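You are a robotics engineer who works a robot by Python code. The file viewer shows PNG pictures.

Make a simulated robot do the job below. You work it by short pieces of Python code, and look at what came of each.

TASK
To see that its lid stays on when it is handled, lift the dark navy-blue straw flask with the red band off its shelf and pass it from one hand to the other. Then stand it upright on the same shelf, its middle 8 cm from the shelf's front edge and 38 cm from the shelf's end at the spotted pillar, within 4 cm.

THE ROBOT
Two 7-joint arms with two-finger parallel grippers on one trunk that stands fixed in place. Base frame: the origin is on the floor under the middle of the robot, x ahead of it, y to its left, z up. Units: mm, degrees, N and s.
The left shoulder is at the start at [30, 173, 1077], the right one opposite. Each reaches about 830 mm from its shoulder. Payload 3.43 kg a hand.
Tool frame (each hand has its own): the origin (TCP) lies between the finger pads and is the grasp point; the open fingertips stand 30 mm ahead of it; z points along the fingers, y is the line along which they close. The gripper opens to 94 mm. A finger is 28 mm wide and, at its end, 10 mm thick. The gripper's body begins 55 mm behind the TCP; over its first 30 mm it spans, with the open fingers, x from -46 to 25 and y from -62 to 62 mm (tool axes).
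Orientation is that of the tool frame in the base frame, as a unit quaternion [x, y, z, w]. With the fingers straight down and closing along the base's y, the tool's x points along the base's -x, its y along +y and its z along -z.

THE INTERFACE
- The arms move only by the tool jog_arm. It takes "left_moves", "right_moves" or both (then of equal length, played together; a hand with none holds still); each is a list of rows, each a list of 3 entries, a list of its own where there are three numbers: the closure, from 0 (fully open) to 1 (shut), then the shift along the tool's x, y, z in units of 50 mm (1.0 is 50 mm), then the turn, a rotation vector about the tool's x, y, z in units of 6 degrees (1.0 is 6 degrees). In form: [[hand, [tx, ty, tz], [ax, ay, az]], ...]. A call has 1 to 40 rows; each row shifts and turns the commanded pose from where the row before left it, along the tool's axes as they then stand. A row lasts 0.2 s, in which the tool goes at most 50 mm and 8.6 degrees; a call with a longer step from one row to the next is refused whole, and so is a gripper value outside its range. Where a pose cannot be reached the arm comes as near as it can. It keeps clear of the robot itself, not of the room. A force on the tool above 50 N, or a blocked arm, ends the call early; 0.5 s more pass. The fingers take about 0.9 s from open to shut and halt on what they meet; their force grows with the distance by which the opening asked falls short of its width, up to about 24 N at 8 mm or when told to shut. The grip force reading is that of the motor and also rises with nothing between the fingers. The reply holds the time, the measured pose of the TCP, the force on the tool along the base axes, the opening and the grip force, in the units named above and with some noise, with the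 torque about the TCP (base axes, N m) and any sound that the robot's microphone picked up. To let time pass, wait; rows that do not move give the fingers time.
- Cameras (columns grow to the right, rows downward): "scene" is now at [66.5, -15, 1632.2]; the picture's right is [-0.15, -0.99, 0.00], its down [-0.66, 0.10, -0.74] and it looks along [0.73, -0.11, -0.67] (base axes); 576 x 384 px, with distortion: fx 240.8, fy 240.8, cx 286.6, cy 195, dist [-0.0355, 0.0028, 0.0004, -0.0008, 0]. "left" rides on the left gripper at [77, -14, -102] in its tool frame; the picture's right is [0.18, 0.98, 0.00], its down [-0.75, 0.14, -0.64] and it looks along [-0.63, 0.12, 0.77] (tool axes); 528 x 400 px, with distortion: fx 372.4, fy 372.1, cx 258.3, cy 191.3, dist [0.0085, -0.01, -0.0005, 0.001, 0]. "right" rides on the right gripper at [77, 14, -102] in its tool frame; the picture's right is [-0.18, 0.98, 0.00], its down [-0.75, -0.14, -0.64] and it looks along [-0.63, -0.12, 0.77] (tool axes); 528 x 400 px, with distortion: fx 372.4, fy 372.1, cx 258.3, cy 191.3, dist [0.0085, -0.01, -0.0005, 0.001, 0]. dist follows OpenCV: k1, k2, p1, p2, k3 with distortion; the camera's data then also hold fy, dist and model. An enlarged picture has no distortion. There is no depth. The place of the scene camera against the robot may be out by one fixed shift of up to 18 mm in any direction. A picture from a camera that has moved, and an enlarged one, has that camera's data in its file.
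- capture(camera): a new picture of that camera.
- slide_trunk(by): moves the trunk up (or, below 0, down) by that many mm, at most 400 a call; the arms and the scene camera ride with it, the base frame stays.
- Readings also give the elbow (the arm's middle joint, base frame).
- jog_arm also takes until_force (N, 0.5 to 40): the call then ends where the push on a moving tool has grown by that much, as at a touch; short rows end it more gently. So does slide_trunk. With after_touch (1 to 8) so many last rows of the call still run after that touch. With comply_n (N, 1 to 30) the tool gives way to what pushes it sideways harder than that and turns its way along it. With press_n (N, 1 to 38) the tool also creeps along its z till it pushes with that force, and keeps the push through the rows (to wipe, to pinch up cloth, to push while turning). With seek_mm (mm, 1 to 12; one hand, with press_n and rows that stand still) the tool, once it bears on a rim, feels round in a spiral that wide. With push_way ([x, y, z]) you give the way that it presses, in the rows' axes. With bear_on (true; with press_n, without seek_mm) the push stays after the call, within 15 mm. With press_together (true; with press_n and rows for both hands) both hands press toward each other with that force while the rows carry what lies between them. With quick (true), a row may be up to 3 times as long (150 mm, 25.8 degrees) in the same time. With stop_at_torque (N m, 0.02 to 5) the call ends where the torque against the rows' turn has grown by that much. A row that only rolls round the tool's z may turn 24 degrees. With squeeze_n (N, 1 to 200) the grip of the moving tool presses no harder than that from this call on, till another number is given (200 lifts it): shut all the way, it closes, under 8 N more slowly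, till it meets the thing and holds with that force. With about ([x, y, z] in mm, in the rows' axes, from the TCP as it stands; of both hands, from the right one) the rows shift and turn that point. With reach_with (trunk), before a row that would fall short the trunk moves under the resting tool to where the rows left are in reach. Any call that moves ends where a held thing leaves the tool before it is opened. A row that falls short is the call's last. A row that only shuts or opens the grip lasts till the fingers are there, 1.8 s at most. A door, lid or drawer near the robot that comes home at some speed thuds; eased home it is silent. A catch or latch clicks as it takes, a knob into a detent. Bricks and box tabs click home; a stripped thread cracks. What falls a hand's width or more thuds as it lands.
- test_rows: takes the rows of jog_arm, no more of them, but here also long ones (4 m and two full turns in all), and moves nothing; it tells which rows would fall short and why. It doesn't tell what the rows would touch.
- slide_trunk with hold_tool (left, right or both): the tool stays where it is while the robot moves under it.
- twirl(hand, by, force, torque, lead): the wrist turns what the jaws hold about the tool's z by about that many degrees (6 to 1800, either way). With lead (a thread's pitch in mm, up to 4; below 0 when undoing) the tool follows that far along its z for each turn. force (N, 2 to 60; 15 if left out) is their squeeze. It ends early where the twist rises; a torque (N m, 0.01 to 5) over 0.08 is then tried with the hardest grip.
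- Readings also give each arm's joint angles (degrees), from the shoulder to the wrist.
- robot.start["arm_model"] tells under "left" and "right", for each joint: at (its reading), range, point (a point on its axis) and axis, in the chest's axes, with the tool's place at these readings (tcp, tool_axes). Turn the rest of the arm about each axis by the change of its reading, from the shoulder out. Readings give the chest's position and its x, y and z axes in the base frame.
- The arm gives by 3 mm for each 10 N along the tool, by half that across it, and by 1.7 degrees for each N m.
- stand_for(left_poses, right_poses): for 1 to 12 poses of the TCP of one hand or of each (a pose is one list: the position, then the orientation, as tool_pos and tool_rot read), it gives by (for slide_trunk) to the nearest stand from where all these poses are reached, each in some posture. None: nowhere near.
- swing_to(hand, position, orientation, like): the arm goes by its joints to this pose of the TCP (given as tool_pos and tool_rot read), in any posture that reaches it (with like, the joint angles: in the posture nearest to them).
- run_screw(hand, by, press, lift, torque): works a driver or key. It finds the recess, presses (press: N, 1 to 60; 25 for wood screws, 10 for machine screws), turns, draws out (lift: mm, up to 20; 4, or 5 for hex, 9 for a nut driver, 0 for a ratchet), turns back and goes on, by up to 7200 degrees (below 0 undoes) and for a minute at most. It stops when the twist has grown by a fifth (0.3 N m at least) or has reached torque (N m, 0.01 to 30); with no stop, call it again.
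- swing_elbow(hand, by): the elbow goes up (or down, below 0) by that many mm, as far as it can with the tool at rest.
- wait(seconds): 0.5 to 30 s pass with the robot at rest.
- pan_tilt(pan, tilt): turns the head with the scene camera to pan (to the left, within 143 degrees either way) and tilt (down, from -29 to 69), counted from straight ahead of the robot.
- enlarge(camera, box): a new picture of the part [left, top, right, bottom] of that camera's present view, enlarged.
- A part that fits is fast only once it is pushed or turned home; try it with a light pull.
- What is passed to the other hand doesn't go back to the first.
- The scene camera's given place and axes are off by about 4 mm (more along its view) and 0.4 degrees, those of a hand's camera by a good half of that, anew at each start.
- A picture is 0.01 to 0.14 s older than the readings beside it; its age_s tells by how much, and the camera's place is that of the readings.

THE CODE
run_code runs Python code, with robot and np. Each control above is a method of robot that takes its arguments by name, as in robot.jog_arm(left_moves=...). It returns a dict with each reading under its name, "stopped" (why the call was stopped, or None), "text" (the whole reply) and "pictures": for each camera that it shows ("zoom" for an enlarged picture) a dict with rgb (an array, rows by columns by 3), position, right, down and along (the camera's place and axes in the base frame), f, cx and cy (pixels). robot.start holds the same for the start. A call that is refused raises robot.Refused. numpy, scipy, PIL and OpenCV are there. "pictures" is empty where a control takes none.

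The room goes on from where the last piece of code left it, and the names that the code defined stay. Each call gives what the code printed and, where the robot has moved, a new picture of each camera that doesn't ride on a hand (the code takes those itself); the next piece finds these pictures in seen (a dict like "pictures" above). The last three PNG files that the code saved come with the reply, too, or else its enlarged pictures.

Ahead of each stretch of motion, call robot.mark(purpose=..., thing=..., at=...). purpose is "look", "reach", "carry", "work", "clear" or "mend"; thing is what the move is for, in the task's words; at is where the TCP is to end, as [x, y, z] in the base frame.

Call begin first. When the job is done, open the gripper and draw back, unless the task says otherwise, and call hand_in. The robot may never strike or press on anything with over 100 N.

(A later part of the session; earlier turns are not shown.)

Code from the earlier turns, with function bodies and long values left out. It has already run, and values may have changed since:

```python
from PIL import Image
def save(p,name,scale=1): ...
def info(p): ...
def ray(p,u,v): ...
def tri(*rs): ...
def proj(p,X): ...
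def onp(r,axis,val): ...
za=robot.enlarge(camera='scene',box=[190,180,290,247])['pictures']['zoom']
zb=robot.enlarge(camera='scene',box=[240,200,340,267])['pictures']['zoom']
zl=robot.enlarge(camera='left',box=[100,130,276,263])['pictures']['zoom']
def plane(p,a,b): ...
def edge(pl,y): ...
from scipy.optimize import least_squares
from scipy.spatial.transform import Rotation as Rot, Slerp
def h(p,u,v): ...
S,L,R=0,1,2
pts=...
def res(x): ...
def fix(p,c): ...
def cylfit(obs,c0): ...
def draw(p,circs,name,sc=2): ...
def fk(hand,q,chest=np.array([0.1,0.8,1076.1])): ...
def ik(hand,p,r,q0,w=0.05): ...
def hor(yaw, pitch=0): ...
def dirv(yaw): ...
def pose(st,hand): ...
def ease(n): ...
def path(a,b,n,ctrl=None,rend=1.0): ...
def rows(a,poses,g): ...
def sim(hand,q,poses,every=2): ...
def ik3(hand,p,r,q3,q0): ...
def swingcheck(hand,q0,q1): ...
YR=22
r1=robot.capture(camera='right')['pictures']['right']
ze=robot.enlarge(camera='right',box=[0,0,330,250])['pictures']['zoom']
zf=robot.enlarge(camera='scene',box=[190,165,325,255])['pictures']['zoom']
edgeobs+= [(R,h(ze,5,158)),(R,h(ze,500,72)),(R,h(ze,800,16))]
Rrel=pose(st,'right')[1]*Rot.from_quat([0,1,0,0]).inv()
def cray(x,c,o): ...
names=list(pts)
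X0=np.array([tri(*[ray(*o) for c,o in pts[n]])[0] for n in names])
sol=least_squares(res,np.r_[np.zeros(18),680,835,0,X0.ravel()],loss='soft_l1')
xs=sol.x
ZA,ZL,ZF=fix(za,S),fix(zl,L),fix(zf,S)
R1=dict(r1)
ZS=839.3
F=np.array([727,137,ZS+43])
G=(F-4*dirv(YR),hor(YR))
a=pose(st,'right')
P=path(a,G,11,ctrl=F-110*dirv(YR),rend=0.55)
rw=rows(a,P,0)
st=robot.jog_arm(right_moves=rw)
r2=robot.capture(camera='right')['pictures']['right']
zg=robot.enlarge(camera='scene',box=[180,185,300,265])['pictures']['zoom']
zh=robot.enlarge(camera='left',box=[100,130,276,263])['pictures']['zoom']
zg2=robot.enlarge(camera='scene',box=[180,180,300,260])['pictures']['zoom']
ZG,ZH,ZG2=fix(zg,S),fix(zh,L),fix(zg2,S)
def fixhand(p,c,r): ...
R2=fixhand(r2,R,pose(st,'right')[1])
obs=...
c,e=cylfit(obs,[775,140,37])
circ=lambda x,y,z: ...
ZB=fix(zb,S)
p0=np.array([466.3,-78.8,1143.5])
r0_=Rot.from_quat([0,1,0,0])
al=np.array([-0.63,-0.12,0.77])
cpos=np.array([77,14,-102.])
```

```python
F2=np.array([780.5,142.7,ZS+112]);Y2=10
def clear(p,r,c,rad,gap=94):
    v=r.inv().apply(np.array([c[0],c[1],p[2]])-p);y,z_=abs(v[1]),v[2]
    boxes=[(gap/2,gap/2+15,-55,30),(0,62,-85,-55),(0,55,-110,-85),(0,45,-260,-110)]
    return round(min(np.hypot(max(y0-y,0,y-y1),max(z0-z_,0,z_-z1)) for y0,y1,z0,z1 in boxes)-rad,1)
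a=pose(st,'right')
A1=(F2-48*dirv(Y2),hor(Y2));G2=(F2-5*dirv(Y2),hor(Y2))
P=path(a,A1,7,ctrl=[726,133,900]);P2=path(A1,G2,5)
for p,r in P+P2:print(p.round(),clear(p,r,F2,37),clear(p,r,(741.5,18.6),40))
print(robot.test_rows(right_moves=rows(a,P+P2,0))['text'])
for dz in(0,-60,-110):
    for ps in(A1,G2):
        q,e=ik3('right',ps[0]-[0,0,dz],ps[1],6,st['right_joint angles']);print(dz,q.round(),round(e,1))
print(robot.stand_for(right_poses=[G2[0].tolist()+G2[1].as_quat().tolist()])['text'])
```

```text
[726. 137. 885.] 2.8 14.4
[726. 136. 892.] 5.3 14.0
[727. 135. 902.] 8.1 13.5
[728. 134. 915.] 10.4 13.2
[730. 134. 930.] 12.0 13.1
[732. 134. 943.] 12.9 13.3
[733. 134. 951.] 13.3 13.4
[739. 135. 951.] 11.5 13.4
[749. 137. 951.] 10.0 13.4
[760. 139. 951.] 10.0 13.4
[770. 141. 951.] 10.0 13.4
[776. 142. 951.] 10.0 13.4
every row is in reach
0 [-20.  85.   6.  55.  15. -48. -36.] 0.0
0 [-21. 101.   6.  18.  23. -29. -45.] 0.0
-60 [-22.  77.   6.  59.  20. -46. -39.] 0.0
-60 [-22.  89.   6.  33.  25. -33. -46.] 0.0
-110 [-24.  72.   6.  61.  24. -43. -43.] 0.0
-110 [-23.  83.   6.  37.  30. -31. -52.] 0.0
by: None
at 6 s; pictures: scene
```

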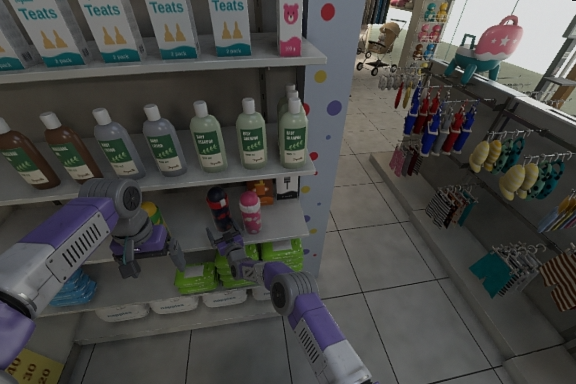

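```python
TH='dark navy-blue straw flask with the red band'
def brief(st):
    for k in st:
        if k not in('pictures','text','chest axes','head pan, tilt'): print(k,st[k],end=' | ')
    print()
robot.mark(purpose='reach',thing=TH,at=G2[0].round().tolist())
st=robot.jog_arm(right_moves=rows(a,P,0));brief(st)
if not st['stopped']:
    st=robot.slide_trunk(by=-100,hold_tool='right');brief(st)
r3=robot.capture(camera='right')['pictures']['right'];R3=fixhand(r3,R,pose(st,'right')[1]);draw(R3,circ(780.5,142.7,ZS)+[(780.5,142.7,ZS+80,37)],'r3.png')
zi=robot.enlarge(camera='scene',box=[165,155,315,255])['pictures']['zoom'];ZI=fix(zi,S);draw(ZI,circ(780.5,142.7,ZS)+circ(741.5,18.6,ZS),'zi.png')
```

```text
stopped None | time 8.4 | left_tool_pos [410.2, 229.2, 1155.7] | left_tool_rot [0.0, 1.0, 0.0, 0.0] | left_wrist_force [0.3, -0.3, 1.4] | left_moment [0.0, -0.03, 0.0] | left_finger_gap 94.0 | left_gripper_force 0.1 | left_joint angles [-4.6, 8.8, 2.4, 93.1, -20.5, 81.3, 10.7] | left_elbow [115.1, 272.1, 1375.3] | right_tool_pos [732.3, 133.0, 950.4] | right_tool_rot [-0.063, 0.704, 0.062, 0.705] | right_wrist_force [-0.9, 0.1, 0.0] | right_moment [0.0, 0.0, -0.02] | right_finger_gap 93.8 | right_gripper_force 0.1 | right_joint angles [-18.9, 85.2, 8.4, 55.1, 13.9, -49.3, -36.9] | right_elbow [334.2, -70.0, 1105.0] | right joints allow a turn about the tool's z of [270.0, -220.0] | trunk travel left (down, up) [-194.0, 216.0] | chest position [0.1, 0.8, 1076.2] | 
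stopped None | time 10.4 | left_tool_pos [409.1, 229.7, 1057.9] | left_tool_rot [0.0, 1.0, 0.0, 0.0] | left_wrist_force [0.1, -0.6, 0.0] | left_moment [0.0, 0.01, -0.04] | left_finger_gap 94.0 | left_gripper_force 0.0 | left_joint angles [-4.6, 8.8, 2.5, 93.0, -20.5, 81.3, 10.7] | left_elbow [116.3, 272.7, 1273.2] | right_tool_pos [732.2, 131.9, 952.6] | right_tool_rot [-0.061, 0.704, 0.061, 0.705] | right_wrist_force [-1.3, 0.1, -0.8] | right_moment [0.02, 0.03, 0.02] | right_finger_gap 93.8 | right_gripper_force 0.1 | right_joint angles [-20.9, 72.8, 10.4, 61.6, 21.2, -45.4, -44.5] | right_elbow [325.1, -81.1, 1075.3] | trunk travel left (down, up) [-94.0, 316.0] | chest position [-0.8, -0.5, 977.4] |
at 10 s; pictures: scene, r3.png, zi.png
```

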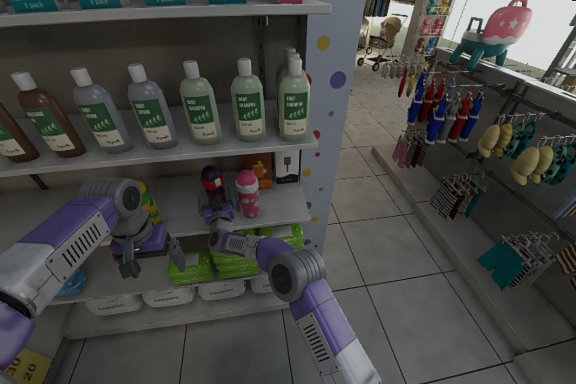

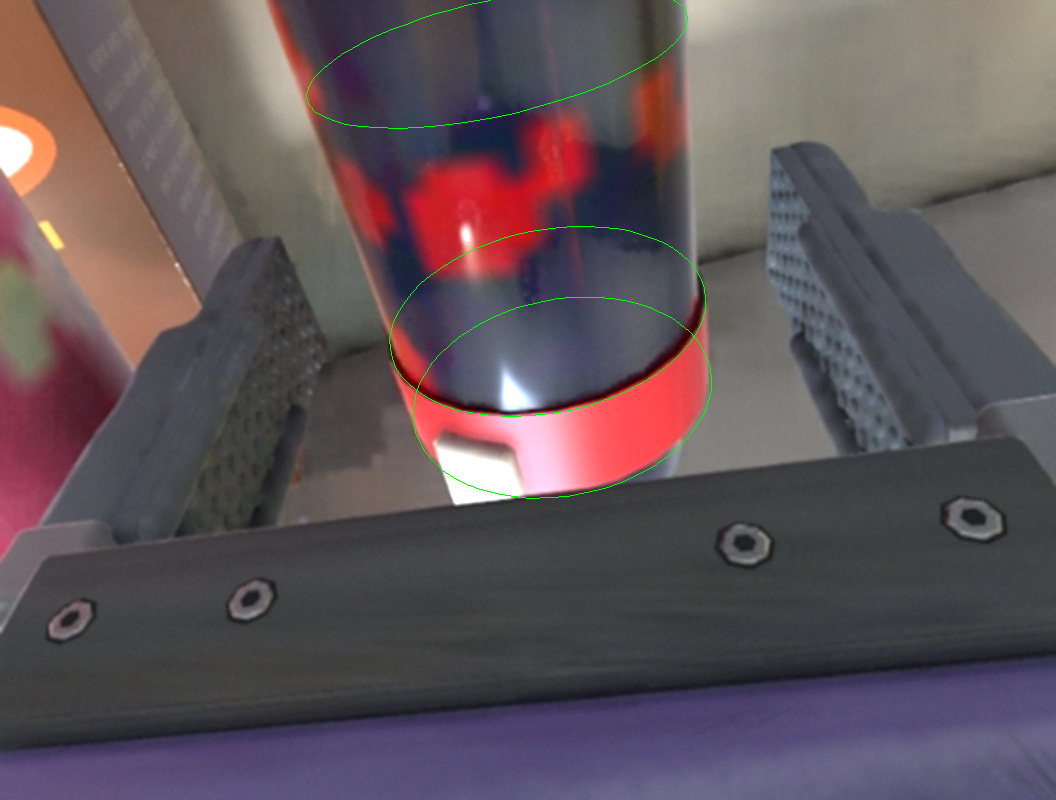

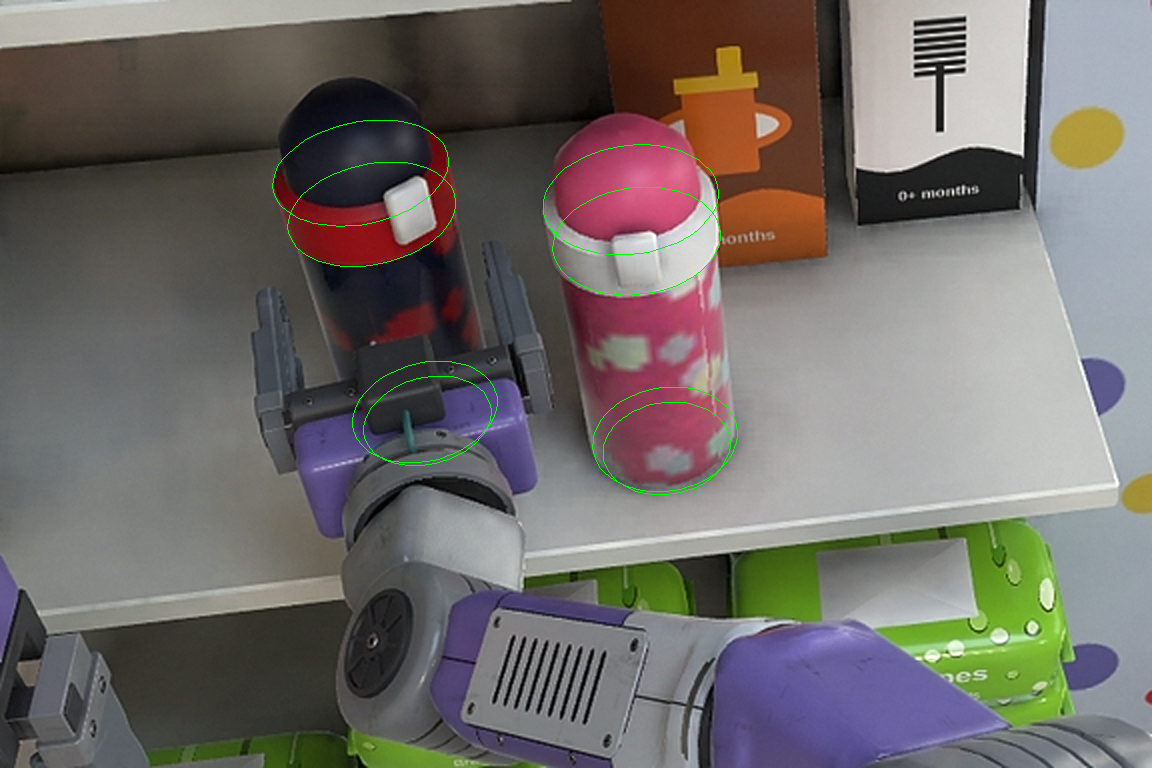

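```python
a=pose(st,'right')
robot.mark(purpose='reach',thing=TH,at=G2[0].round().tolist())
st=robot.jog_arm(right_moves=rows(a,path(a,G2,5),0));brief(st)
p,r=pose(st,'right');print('flask in tool',r.inv().apply(F2-p).round(1))
zi=robot.enlarge(camera='scene',box=[165,155,315,255])['pictures']['zoom'];draw(fix(zi,S),circ(780.5,142.7,ZS)+circ(741.5,18.6,ZS),'zi.png')
# is the band still where it was?
def redc(p):
    g=p['rgb'].astype(float);m=(g[...,0]>2.8*g[...,1])&(g[...,0]>2.5*g[...,2])&(g[...,0]>40);m[:,255:]=0;m[120:]=0
    return np.argwhere(m).mean(0)
d=redc(zi)-redc(ZI);print(d)
if not st['stopped'] and np.abs(d).max()<6:
    st=robot.jog_arm(right_moves=[[1,[0,0,0],[0,0,0]]]);brief(st)
    r4=robot.capture(camera='right')['pictures']['right'];draw(fixhand(r4,R,pose(st,'right')[1]),circ(780.5,142.7,ZS)+[(780.5,142.7,ZS+80,37)],'r4.png')
    zj=robot.enlarge(camera='scene',box=[165,155,315,255])['pictures']['zoom'];draw(fix(zj,S),circ(780.5,142.7,ZS)[2:],'zj.png')
```

```text
stopped None | time 11.8 | left_tool_pos [409.0, 229.7, 1057.5] | left_tool_rot [0.0, 1.0, 0.0, 0.0] | left_wrist_force [-0.1, 0.6, -0.2] | left_moment [-0.02, 0.0, -0.03] | left_finger_gap 94.0 | left_gripper_force 0.1 | left_joint angles [-4.6, 8.8, 2.5, 93.1, -20.5, 81.3, 10.7] | left_elbow [116.3, 272.7, 1273.2] | right_tool_pos [774.9, 143.2, 949.2] | right_tool_rot [-0.062, 0.704, 0.061, 0.705] | right_wrist_force [0.6, 0.1, 0.5] | right_moment [-0.01, 0.03, -0.01] | right_finger_gap 93.8 | right_gripper_force 0.0 | right_joint angles [-22.2, 84.5, 9.6, 36.0, 26.9, -32.3, -52.1] | right_elbow [328.0, -49.9, 1018.2] | right joints allow a turn about the tool's z of [300.0, -360.0] | trunk travel left (down, up) [-94.0, 316.0] | chest position [-0.9, -0.5, 977.4] | 
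flask in tool [-2.1 -1.5  5.4]
[0.29651539 0.50731704]
stopped None | time 13.0 | left_tool_pos [409.9, 228.6, 1056.8] | left_tool_rot [0.0, 1.0, 0.0, 0.0] | left_wrist_force [-0.1, -0.4, 0.1] | left_mean force [0.04, -0.05, -0.11] | left_moment [0.01, 0.0, -0.01] | left_finger_gap 94.0 | left_gripper_force 0.1 | left_joint angles [-4.6, 8.8, 2.5, 93.1, -20.5, 81.3, 10.7] | left_elbow [116.3, 272.7, 1273.2] | right_tool_pos [774.3, 142.5, 949.6] | right_tool_rot [-0.062, 0.704, 0.061, 0.705] | right_wrist_force [0.2, -0.3, -0.3] | right_mean force [-0.18, -0.09, 0.05] | right_moment [-0.02, 0.0, -0.01] | right_finger_gap 78.6 | right_gripper_force 23.7 | right_joint angles [-22.2, 84.7, 9.5, 35.6, 27.0, -32.1, -52.3] | right_elbow [325.8, -51.6, 1017.3] | right joints allow a turn about the tool's z of [300.0, -360.0] | trunk travel left (down, up) [-94.0, 316.0] | chest position [-0.8, -0.5, 977.4] |
at 13 s; pictures: scene, zi.png, r4.png, zj.png
```

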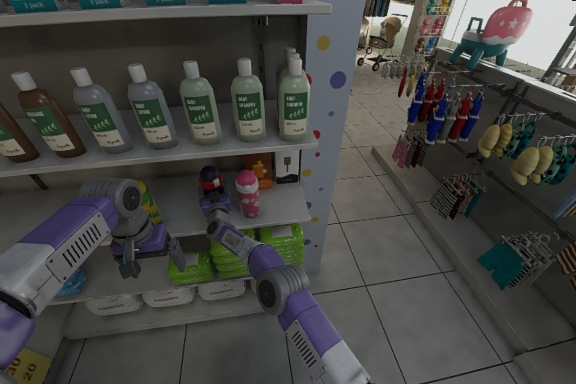

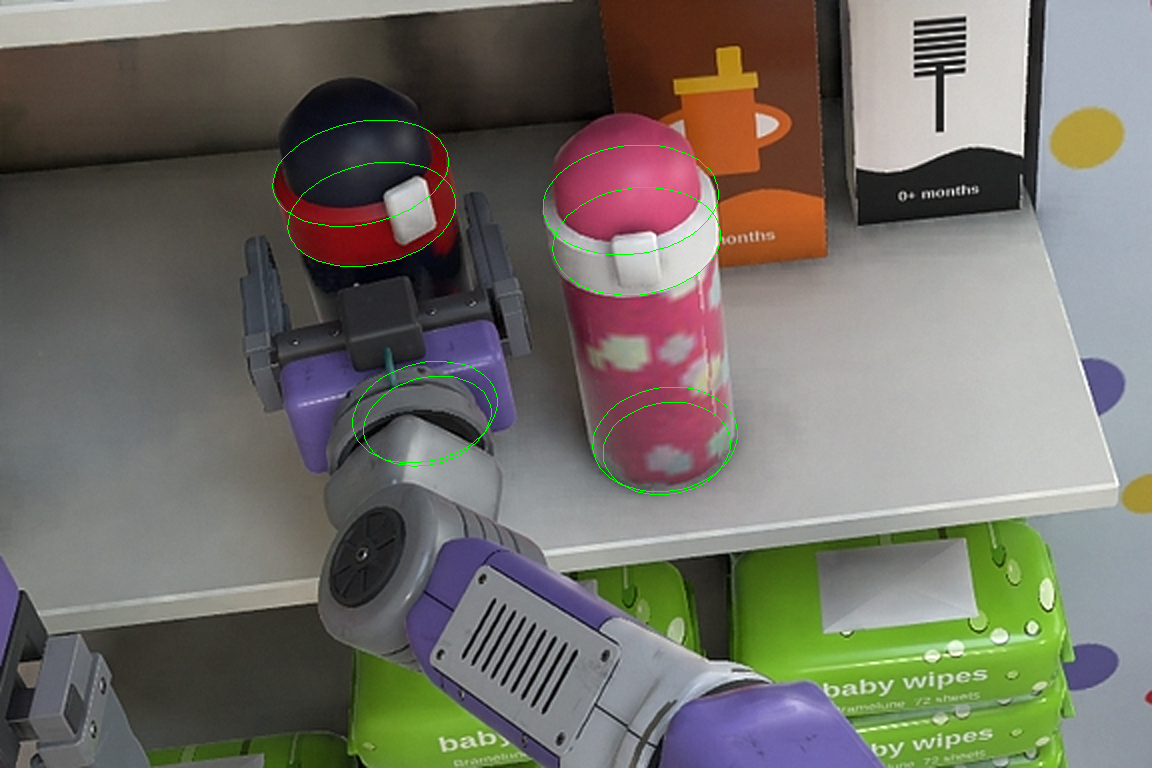

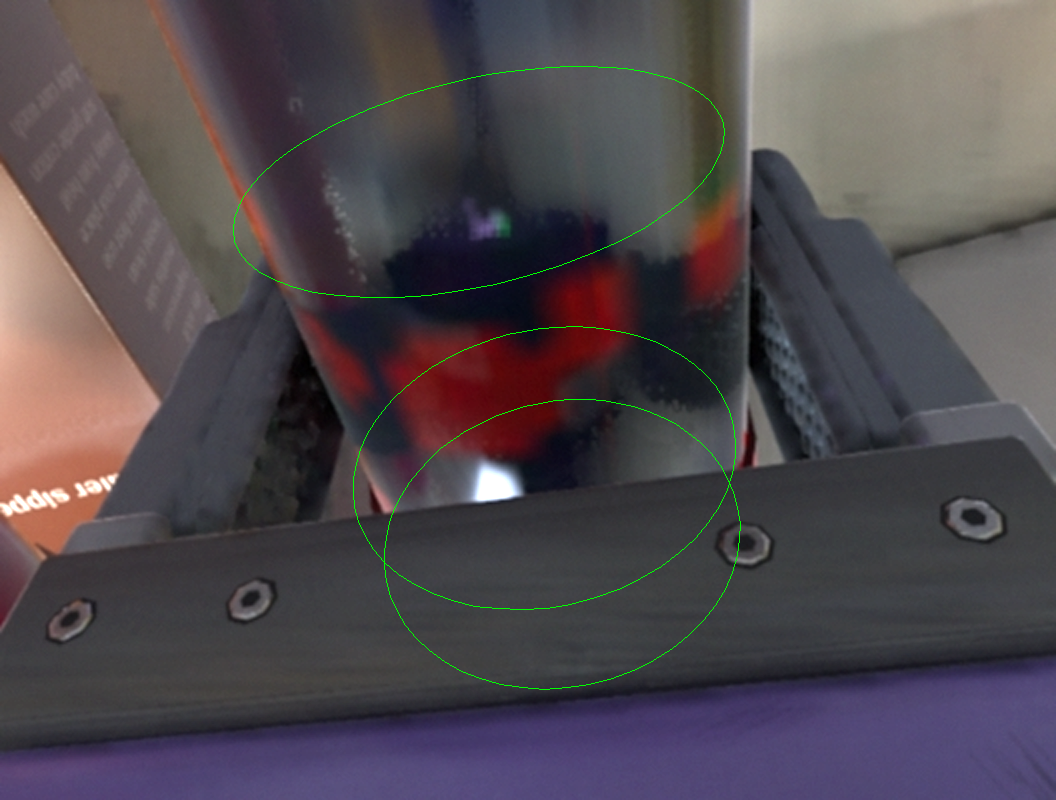

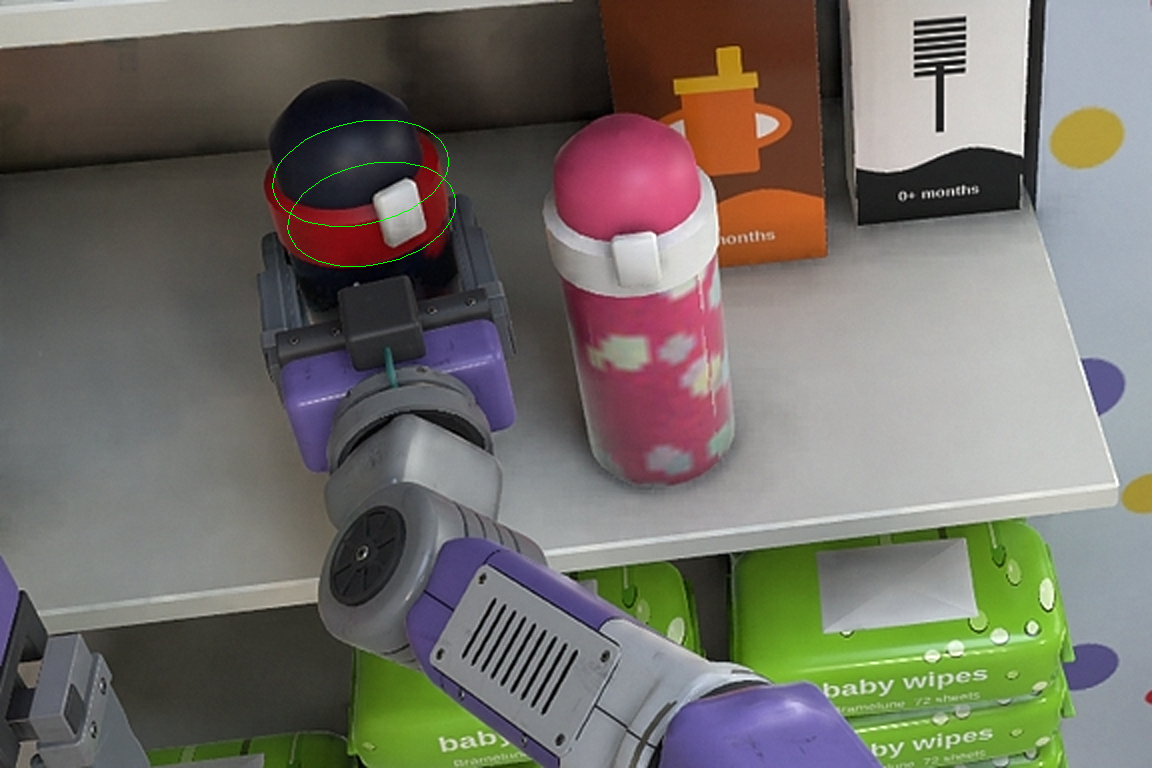

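```python
a=pose(st,'right');hR=a[0][2]-ZS;print('grip height',hR)
H=np.array([568,25,ZS+45]) # flask base at the pass
HR=(H+[0,0,hR]-5*dirv(45),hor(45))
def bez(ps,s):
    ps=[np.array(p,float) for p in ps]
    while len(ps)>1: ps=[(1-s)*p+s*q for p,q in zip(ps,ps[1:])]
    return ps[0]
def path2(a,b,n,ctrls,r0=0,r1=1):
    sl=Slerp([0,1],Rot.concatenate([a[1],b[1]]))
    return [(bez([a[0]]+ctrls+[b[0]],s),sl(np.clip((s-r0)/(r1-r0),0,1))) for s in ease(n)]
P=path2(a,HR,16,[a[0]+[0,0,50],a[0]+[0,0,45]-150*dirv(10)],r0=0.45)
q=np.array(st['right_joint angles'])
for p,r in P:
    q,e=ik('right',p+[0,0,99],r,q);print(p.round(),clear(p,r,(741.5,18.6),42,79),q.round())
rw=rows(a,P,1);t=robot.test_rows(right_moves=rw)['text'];print(t)
if t.startswith('every') and min(clear(p,r,(741.5,18.6),42,79) for p,r in P)>10:
    robot.mark(purpose='carry',thing=TH,at=HR[0].round().tolist())
    st=robot.jog_arm(right_moves=rw);brief(st)
    r5=robot.capture(camera='right')['pictures']['right'];Image.fromarray(np.hstack([r4['rgb'],r5['rgb']])).save('r5.png')
    zk=robot.enlarge(camera='scene',box=[160,150,340,270])['pictures']['zoom'];draw(fix(zk,S),circ(*H)+circ(741.5,18.6,ZS),'zk.png')
```

```text
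grip height 110.30000000000007
[774. 142. 954.] 12.4 [-22.  83.  10.  37.  27. -33. -52.]
[772. 142. 960.] 12.4 [-22.  82.  10.  39.  27. -33. -52.]
[768. 141. 966.] 12.7 [-22.  80.  10.  42.  27. -34. -52.]
[760. 139. 972.] 14.1 [-22.  77.  10.  48.  26. -37. -51.]
[748. 136. 979.] 17.7 [-22.  74.  10.  54.  25. -40. -49.]
[733. 132. 984.] 16.7 [-22.  70.  10.  62.  24. -43. -47.]
[714. 126. 988.] 13.8 [-21.  65.  11.  70.  23. -47. -46.]
[693. 118. 991.] 11.0 [-19.  61.  12.  79.  18. -49. -42.]
[670. 108. 993.] 11.3 [-16.  56.  14.  88.  10. -49. -36.]
[647.  96. 994.] 17.4 [-12.  51.  16.  96.   1. -48. -32.]
[626.  82. 995.] 27.8 [ -7.  48.  18. 102.  -7. -48. -27.]
[607.  68. 995.] 39.9 [ -2.  45.  19. 107. -16. -47. -22.]
[591.  54. 995.] 51.8 [  2.  42.  21. 111. -24. -46. -18.]
[579.  41. 995.] 62.3 [  6.  40.  22. 113. -32. -45. -13.]
[570.  30. 995.] 70.5 [  9.  39.  23. 114. -39. -45.  -9.]
[564.  21. 995.] 76.2 [ 12.  38.  24. 115. -44. -44.  -6.]
every row is in reach
stopped None | time 16.7 | left_tool_pos [410.1, 228.7, 1056.7] | left_tool_rot [0.0, 1.0, 0.0, 0.0] | left_wrist_force [-0.1, 0.2, 0.1] | left_moment [-0.01, 0.02, 0.02] | left_finger_gap 94.0 | left_gripper_force 0.0 | left_joint angles [-4.6, 8.8, 2.5, 92.9, -20.5, 81.4, 10.7] | left_elbow [116.3, 272.7, 1273.2] | right_tool_pos [564.8, 22.5, 992.4] | right_tool_rot [-0.27, 0.655, 0.269, 0.652] | right_wrist_force [0.0, 0.4, -2.0] | right_moment [-0.02, -0.01, 0.01] | right_finger_gap 78.3 | right_gripper_force 23.4 | right_joint angles [10.8, 38.1, 23.3, 114.9, -43.2, -44.4, -5.8] | right_elbow [256.7, -279.9, 1188.4] | right joints allow a turn about the tool's z of [340.0, -270.0] | trunk travel left (down, up) [-94.0, 316.0] | chest position [0.9, 0.0, 976.3] |
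at 17 s; pictures: scene, r5.png, zk.png
```

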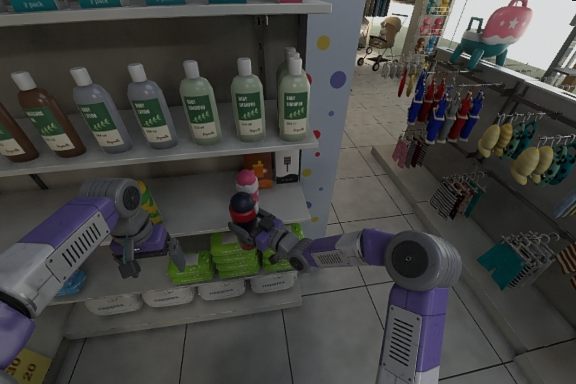

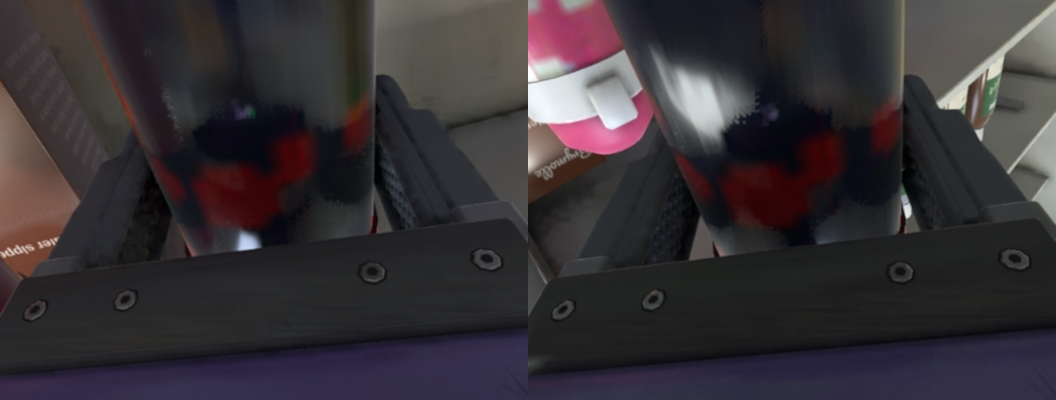

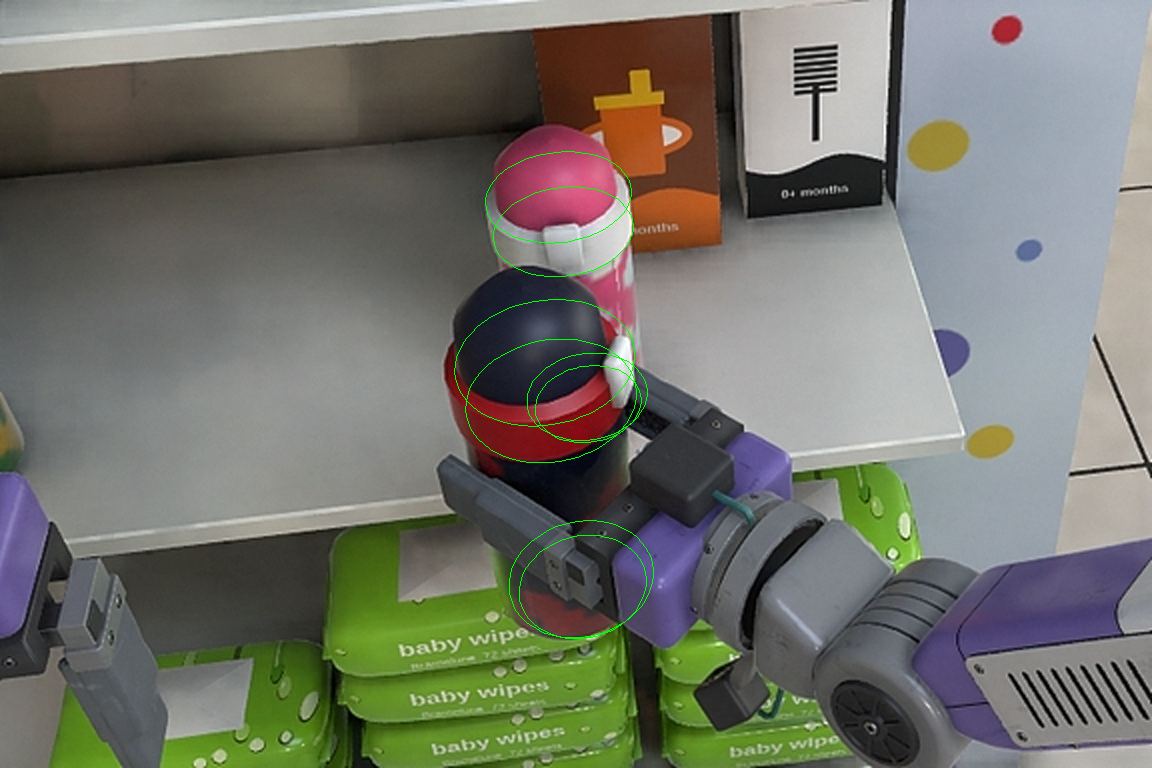

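```python
p,r=pose(st,'right');H=p+5*dirv(45)-[0,0,hR];print(H)
YL=-45
LPRE=(H+[0,0,50]-135*dirv(YL),hor(YL,5))
ql,e=ik3('left',LPRE[0]+[0,0,99],LPRE[1],12,[0,70,0,90,0,-60,0]);print(ql.round(),e,LPRE[0])
q0=np.array(st['left_joint angles'])
for s in np.linspace(0,1,11):
    p_,r_,P_=fk('left',(1-s)*q0+s*ql,np.array(st['chest position']))
    tips=np.array([p_+r_.apply([x,y,30]) for x in(-14,14) for y in(-57,-47,47,57)])
    print(round(s,1),p_.round(),'xmax',tips[:,0].max().round(),'to flask axis',np.linalg.norm(tips[:,:2]-H[:2],axis=1).min().round(),'elbow',P_[3].round())
```

```text
[568.33553391  26.03553391 882.1       ]
[ 28.  27.  12. 133. -68. -57.   3.] 2.912587348831406e-13 [472.87611845 121.49494937 932.1       ]
0.0 [ 411.  229. 1057.] xmax 425.0 to flask axis 205.0 elbow [ 115.  273. 1273.]
0.1 [ 448.  241. 1023.] xmax 468.0 to flask axis 190.0 elbow [ 125.  276. 1269.]
0.2 [480. 249. 993.] xmax 507.0 to flask axis 181.0 elbow [ 135.  280. 1265.]
0.3 [507. 251. 966.] xmax 540.0 to flask axis 174.0 elbow [ 145.  284. 1259.]
0.4 [527. 246. 944.] xmax 567.0 to flask axis 163.0 elbow [ 153.  290. 1253.]
0.5 [539. 233. 926.] xmax 586.0 to flask axis 147.0 elbow [ 162.  296. 1246.]
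0.6 [543. 214. 913.] xmax 595.0 to flask axis 126.0 elbow [ 169.  304. 1239.]
0.7 [539. 190. 906.] xmax 595.0 to flask axis 104.0 elbow [ 176.  312. 1231.]
0.8 [525. 165. 906.] xmax 584.0 to flask axis 88.0 elbow [ 182.  320. 1223.]
0.9 [503. 140. 915.] xmax 564.0 to flask axis 91.0 elbow [ 187.  330. 1214.]
1.0 [474. 121. 931.] xmax 536.0 to flask axis 113.0 elbow [ 191.  340. 1204.]
at 17 s; pictures: none, as the robot has not moved
```

```python
LPRE=(H+[0,0,58]-160*dirv(-53),hor(-35,15))
ql,e=ik3('left',LPRE[0]+[0,0,99],LPRE[1],8,[0,70,0,90,0,-60,0]);print(ql.round(),e,LPRE[0])
dm=999
for s in np.linspace(0,1,11):
    p_,r_,P_=fk('left',(1-s)*q0+s*ql,np.array(st['chest position']))
    tips=np.array([p_+r_.apply([x,y,30]) for x in(-14,14) for y in(-57,-47,47,57)]);d=np.linalg.norm(tips[:,:2]-H[:2],axis=1).min();dm=min(d,dm)
    print(round(s,1),p_.round(),d.round())
LG=(H+[0,0,43]-6*dirv(YL),hor(YL))
if dm>90 and e<1 and ql[5]<-30:
    robot.mark(purpose='reach',thing=TH,at=LG[0].round().tolist())
    st=robot.swing_to(hand='left',position=LPRE[0].tolist(),orientation=LPRE[1].as_quat().tolist(),like=ql.tolist());brief(st)
    l1=robot.capture(camera='left')['pictures']['left'];L1=fixhand(l1,L,pose(st,'left')[1]);draw(L1,circ(*H)+[(H[0],H[1],H[2]+43,37.5)],'l1.png')
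    zk=robot.enlarge(camera='scene',box=[140,170,320,290])['pictures']['zoom'];draw(fix(zk,S),circ(*H),'zk.png')
```

```text
[ 24.  17.   8. 137. -59. -46.   5.] 3.216316976744145e-13 [472.0451302  153.81721551 940.1       ]
0.0 [ 411.  229. 1057.] 205.0
0.1 [ 441.  240. 1027.] 193.0
0.2 [ 466.  248. 1001.] 186.0
0.3 [488. 252. 978.] 180.0
0.4 [504. 251. 959.] 173.0
0.5 [515. 244. 944.] 162.0
0.6 [520. 231. 933.] 148.0
0.7 [518. 215. 926.] 131.0
0.8 [509. 195. 925.] 117.0
0.9 [494. 173. 929.] 110.0
1.0 [473. 153. 939.] 118.0
stopped None | time 20.0 | left_tool_pos [471.2, 153.3, 939.7] | left_tool_rot [0.236, 0.758, -0.182, 0.58] | left_wrist_force [0.7, -0.2, -0.3] | left_moment [-0.04, 0.01, 0.02] | left_finger_gap 94.0 | left_gripper_force 0.1 | left_joint angles [22.9, 16.8, 7.2, 136.8, -58.9, -45.9, 5.7] | left_elbow [148.0, 316.5, 1243.8] | right_tool_pos [564.3, 22.4, 992.6] | right_tool_rot [-0.269, 0.655, 0.268, 0.653] | right_wrist_force [0.5, -0.2, -1.6] | right_moment [-0.02, 0.02, 0.03] | right_finger_gap 78.3 | right_gripper_force 23.8 | right_joint angles [10.8, 38.0, 23.3, 115.1, -43.0, -44.5, -6.0] | right_elbow [253.3, -276.7, 1186.9] | trunk travel left (down, up) [-94.0, 316.0] | chest position [0.7, -0.1, 976.5] |
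at 20 s; pictures: scene, l1.png, zk.png
```

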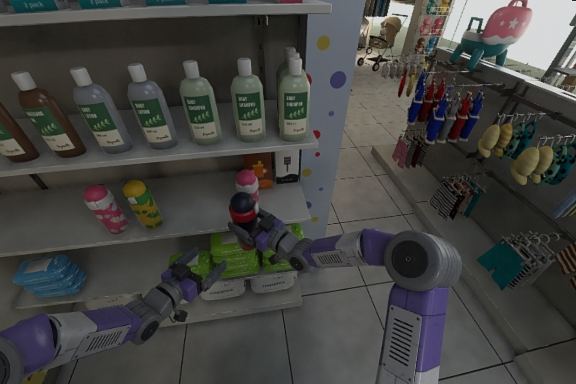

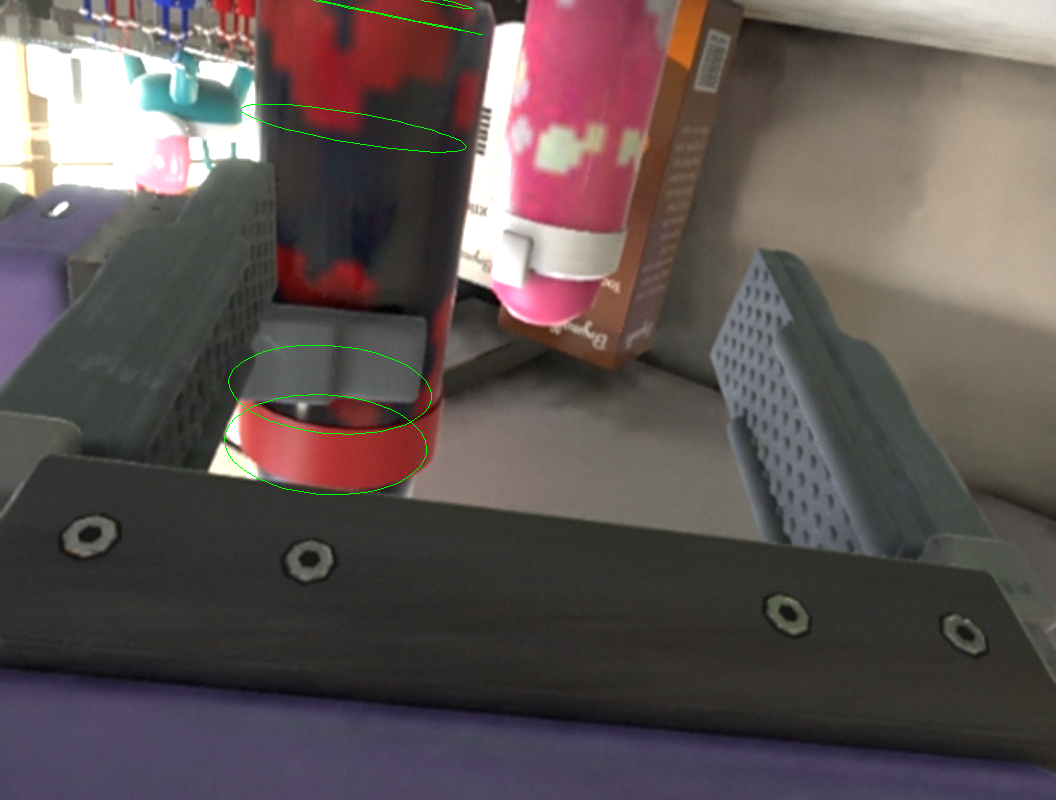

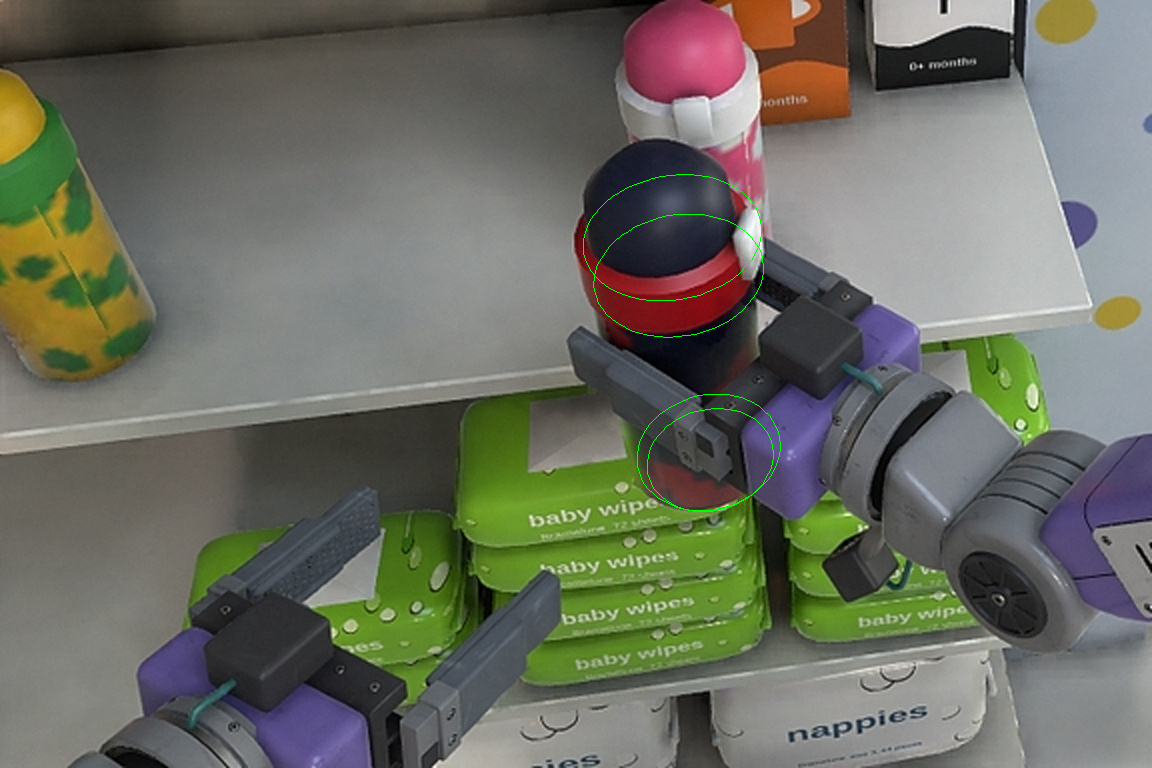

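```python
lat=dirv(YL+90)
def latoff(p,uvs):
    o=[]
    for uv in uvs:
        c,d=ray(*h(p,*uv));d2=d[:2]/np.linalg.norm(d[:2]);v=H[:2]-c[:2];o.append(v[0]*d2[1]-v[1]*d2[0])
    return np.round(o,1),round(np.mean(o),1)
offs=[latoff(L1,u) for u in([(257,10),(492,30)],[(260,150),(474,150)],[(238,405),(442,405)])];print(offs)
off=float(np.clip(np.mean([o[1] for o in offs]),-5,5))*0.85
H2=H+off*lat
LG=(H2+[0,0,43]-5*dirv(YL),hor(YL))
a=pose(st,'left')
P=path2(a,LG,11,[LG[0]-115*dirv(YL),LG[0]-70*dirv(YL)],r1=0.5)
for p,r in P:print(p.round(),clear(p,r,H2,38))
rw=rows(a,P,0);t=robot.test_rows(left_moves=rw)['text'];print(t)
if t.startswith('every') and min(clear(p,r,H2,38) for p,r in P)>7 and off>0:
    robot.mark(purpose='reach',thing=TH,at=LG[0].round().tolist())
    st=robot.jog_arm(left_moves=rw);brief(st);print(LG[0])
    l2=robot.capture(camera='left')['pictures']['left'];r6=robot.capture(camera='right')['pictures']['right'];Image.fromarray(np.hstack([l2['rgb'],r6['rgb']])).save('l2.png')
    zk=robot.enlarge(camera='scene',box=[170,185,320,285])['pictures']['zoom'];draw(fix(zk,S),[],'zk.png')
```

```text
[(array([-33.7,  40.3]), np.float64(3.3)), (array([-31.1,  40.6]), np.float64(4.7)), (array([-35.3,  43.6]), np.float64(4.1))]
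[473. 148. 938.] 76.6
[477. 139. 935.] 71.7
[483. 128. 932.] 64.7
[491. 116. 930.] 55.9
[501. 103. 928.] 45.4
[512.  89. 926.] 32.9
[525.  75. 926.] 20.5
[538.  62. 925.] 11.7
[550.  49. 925.] 9.0
[560.  39. 925.] 9.0
[567.  32. 925.] 9.0
every row is in reach
stopped None | time 22.6 | left_tool_pos [566.0, 31.7, 926.5] | left_tool_rot [0.274, 0.653, -0.271, 0.652] | left_wrist_force [0.4, -0.6, -0.2] | left_moment [0.03, -0.01, 0.02] | left_finger_gap 94.0 | left_gripper_force 0.0 | left_joint angles [14.1, 43.3, 13.5, 114.4, -55.6, -54.1, -0.9] | left_elbow [270.4, 294.1, 1155.1] | right_tool_pos [565.3, 20.9, 994.7] | right_tool_rot [-0.269, 0.653, 0.274, 0.653] | right_wrist_force [-0.3, -0.1, -2.2] | right_moment [-0.06, 0.03, 0.01] | right_finger_gap 78.3 | right_gripper_force 23.7 | right_joint angles [11.3, 38.3, 23.5, 114.8, -44.2, -44.7, -5.0] | right_elbow [251.5, -280.8, 1183.4] | left joints allow a turn about the tool's z of [260.0, -350.0] | trunk travel left (down, up) [-94.0, 316.0] | chest position [0.9, 0.0, 976.5] | 
[567.22419775  31.99526556 925.1       ]
at 23 s; pictures: scene, l2.png, zk.png
```

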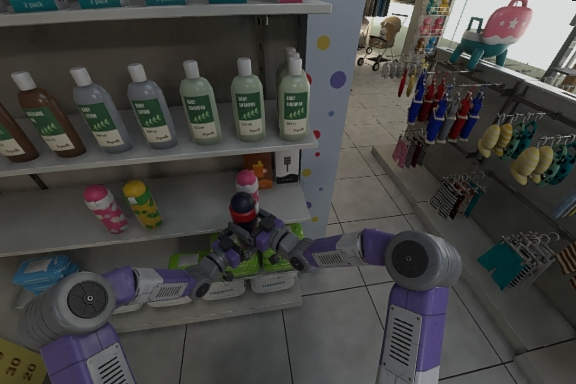

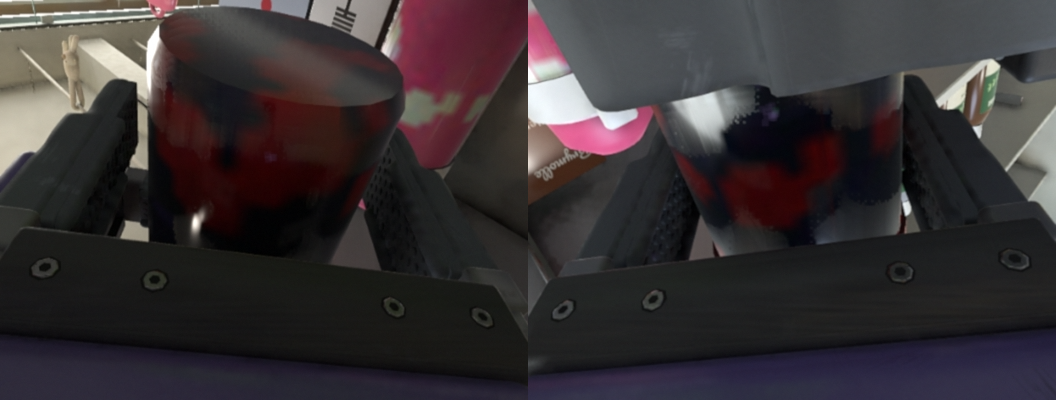

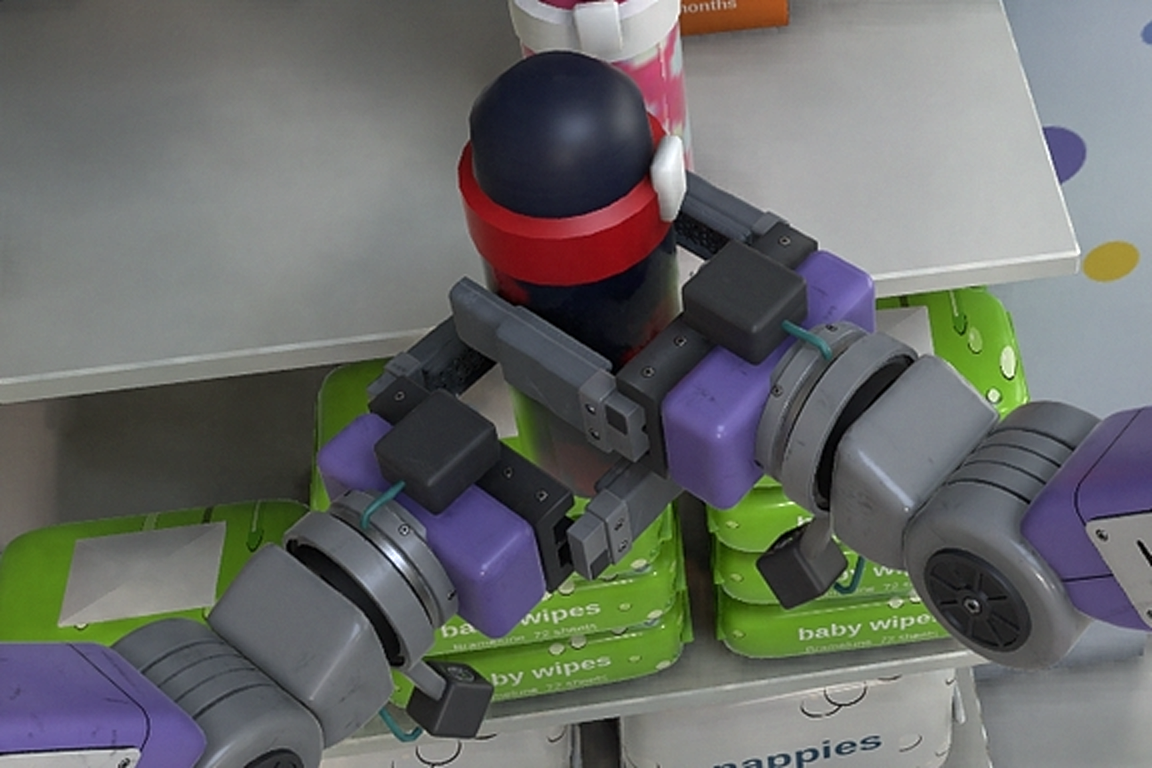

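```python
pl_,rl_=pose(st,'left');L2=fixhand(l2,L,rl_)
def fitaxis(p,uvs,rad,c0):
    def f(c):
        r=[]
        for uv in uvs:
            o,d=ray(p,*uv);d2=d[:2]/np.linalg.norm(d[:2]);v=c-o[:2];r.append(abs(v[0]*d2[1]-v[1]*d2[0])-rad)
        return r
    s=least_squares(f,c0[:2]);return s.x,s.fun.round(1)
c,e=fitaxis(L2,[(147,60),(148,150),(149,225),(404,108),(370,183),(333,262)],37.5,H2)
v=rl_.inv().apply(np.r_[c,pl_[2]]-pl_);print(c,e,'in tool',v.round(1))
dy=float(np.clip(v[1],-3,3))
robot.mark(purpose='reach',thing=TH,at=LG[0].round().tolist())
rw=[[1,[0,0,0],[0,0,0]]]
if abs(dy)>1.5: rw=[[0.05,[0,dy*0.7/50,0],[0,0,0]]]+rw
st=robot.jog_arm(left_moves=rw);brief(st)
l3=robot.capture(camera='left')['pictures']['left'];r7=robot.capture(camera='right')['pictures']['right'];Image.fromarray(np.hstack([l3['rgb'],r7['rgb']])).save('l3.png')
```

```text
[572.03037767  27.41527989] [ 0.1  0.  -0.2 -0.4  0.1  0.4] in tool [-0.   1.3  7.3]
stopped None | time 24.1 | left_tool_pos [566.2, 32.1, 926.2] | left_tool_rot [0.273, 0.652, -0.273, 0.652] | left_wrist_force [0.2, 0.3, 0.2] | left_mean force [-0.12, 0.02, 0.0] | left_moment [-0.09, -0.02, -0.38] | left_finger_gap 78.9 | left_gripper_force 23.2 | left_joint angles [14.3, 43.5, 13.6, 114.3, -55.7, -54.3, -0.7] | left_elbow [270.0, 297.5, 1154.8] | right_tool_pos [565.2, 20.9, 994.7] | right_tool_rot [-0.27, 0.653, 0.273, 0.653] | right_wrist_force [0.5, 0.1, -1.5] | right_mean force [0.2, -0.15, -1.8] | right_moment [0.02, 0.01, 0.35] | right_finger_gap 78.2 | right_gripper_force 24.0 | right_joint angles [11.3, 38.3, 23.5, 114.8, -44.3, -44.7, -5.0] | right_elbow [251.5, -280.8, 1183.4] | left joints allow a turn about the tool's z of [260.0, -350.0] | trunk travel left (down, up) [-94.0, 316.0] | chest position [0.8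, 0.0, 976.5] |
at 24 s; pictures: scene, l3.png
```

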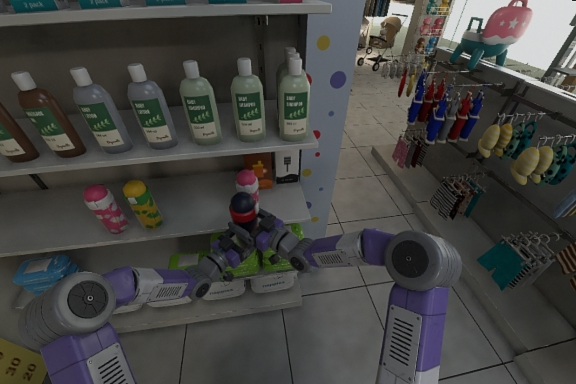

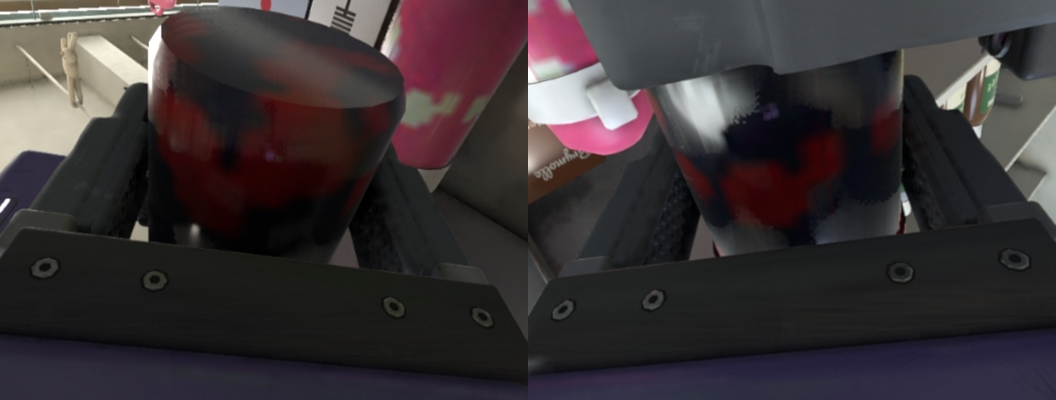

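```python
a=pose(st,'right');hL=st['left_tool_pos'][2]-(a[0][2]-hR);print('left grip height',hL)
RB=(np.array([480,-110,1000.]),hor(28))
P=path2(a,RB,10,[a[0]-70*dirv(45),a[0]-110*dirv(45)],r0=0.45)
print([clear(p,r,c,38) for p,r in P])
rw=[[0,[0,0,0],[0,0,0]]]+rows(a,P,0);t=robot.test_rows(right_moves=rw)['text'];print(t)
if t.startswith('every'):
    robot.mark(purpose='clear',thing=TH,at=RB[0].tolist())
    st=robot.jog_arm(right_moves=rw);brief(st)
    l4=robot.capture(camera='left')['pictures']['left'];draw(l4,[],'l4.png')
    r8=robot.capture(camera='right')['pictures']['right'];R8=fixhand(r8,R,pose(st,'right')[1])
    p,r=pose(st,'left');B=p+r.apply([hL,0,7]);draw(R8,circ(*B),'r8.png')
    zk=robot.enlarge(camera='scene',box=[140,160,320,280])['pictures']['zoom'];draw(fix(zk,S),circ(*B)+[(760,171.5,ZS,37)],'zk.png')
```

```text
left grip height 41.80000000000007
[np.float64(8.7), np.float64(9.2), np.float64(15.6), np.float64(27.1), np.float64(39.5), np.float64(49.7), np.float64(59.6), np.float64(68.6), np.float64(74.8), np.float64(78.9)]
every row is in reach
stopped None | time 27.2 | left_tool_pos [566.8, 34.2, 925.8] | left_tool_rot [0.272, 0.653, -0.273, 0.652] | left_wrist_force [-0.6, 0.5, 0.0] | left_moment [0.04, 0.02, 0.04] | left_finger_gap 78.9 | left_gripper_force 23.6 | left_joint angles [14.3, 43.5, 13.6, 114.3, -55.7, -54.3, -0.7] | left_elbow [270.0, 297.5, 1154.8] | right_tool_pos [481.1, -109.3, 999.2] | right_tool_rot [-0.172, 0.685, 0.17, 0.687] | right_wrist_force [0.3, -0.4, 0.0] | right_moment [0.0, -0.01, -0.01] | right_finger_gap 94.0 | right_gripper_force 0.0 | right_joint angles [22.4, 18.2, 19.4, 141.6, -33.9, -59.7, -11.4] | right_elbow [157.4, -309.2, 1241.5] | right joints allow a turn about the tool's z of [320.0, -170.0] | trunk travel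 left (down, up) [-94.0, 316.0] | chest position [0.9, 0.0, 976.5] |
at 27 s; pictures: scene, l4.png, r8.png, zk.png
```

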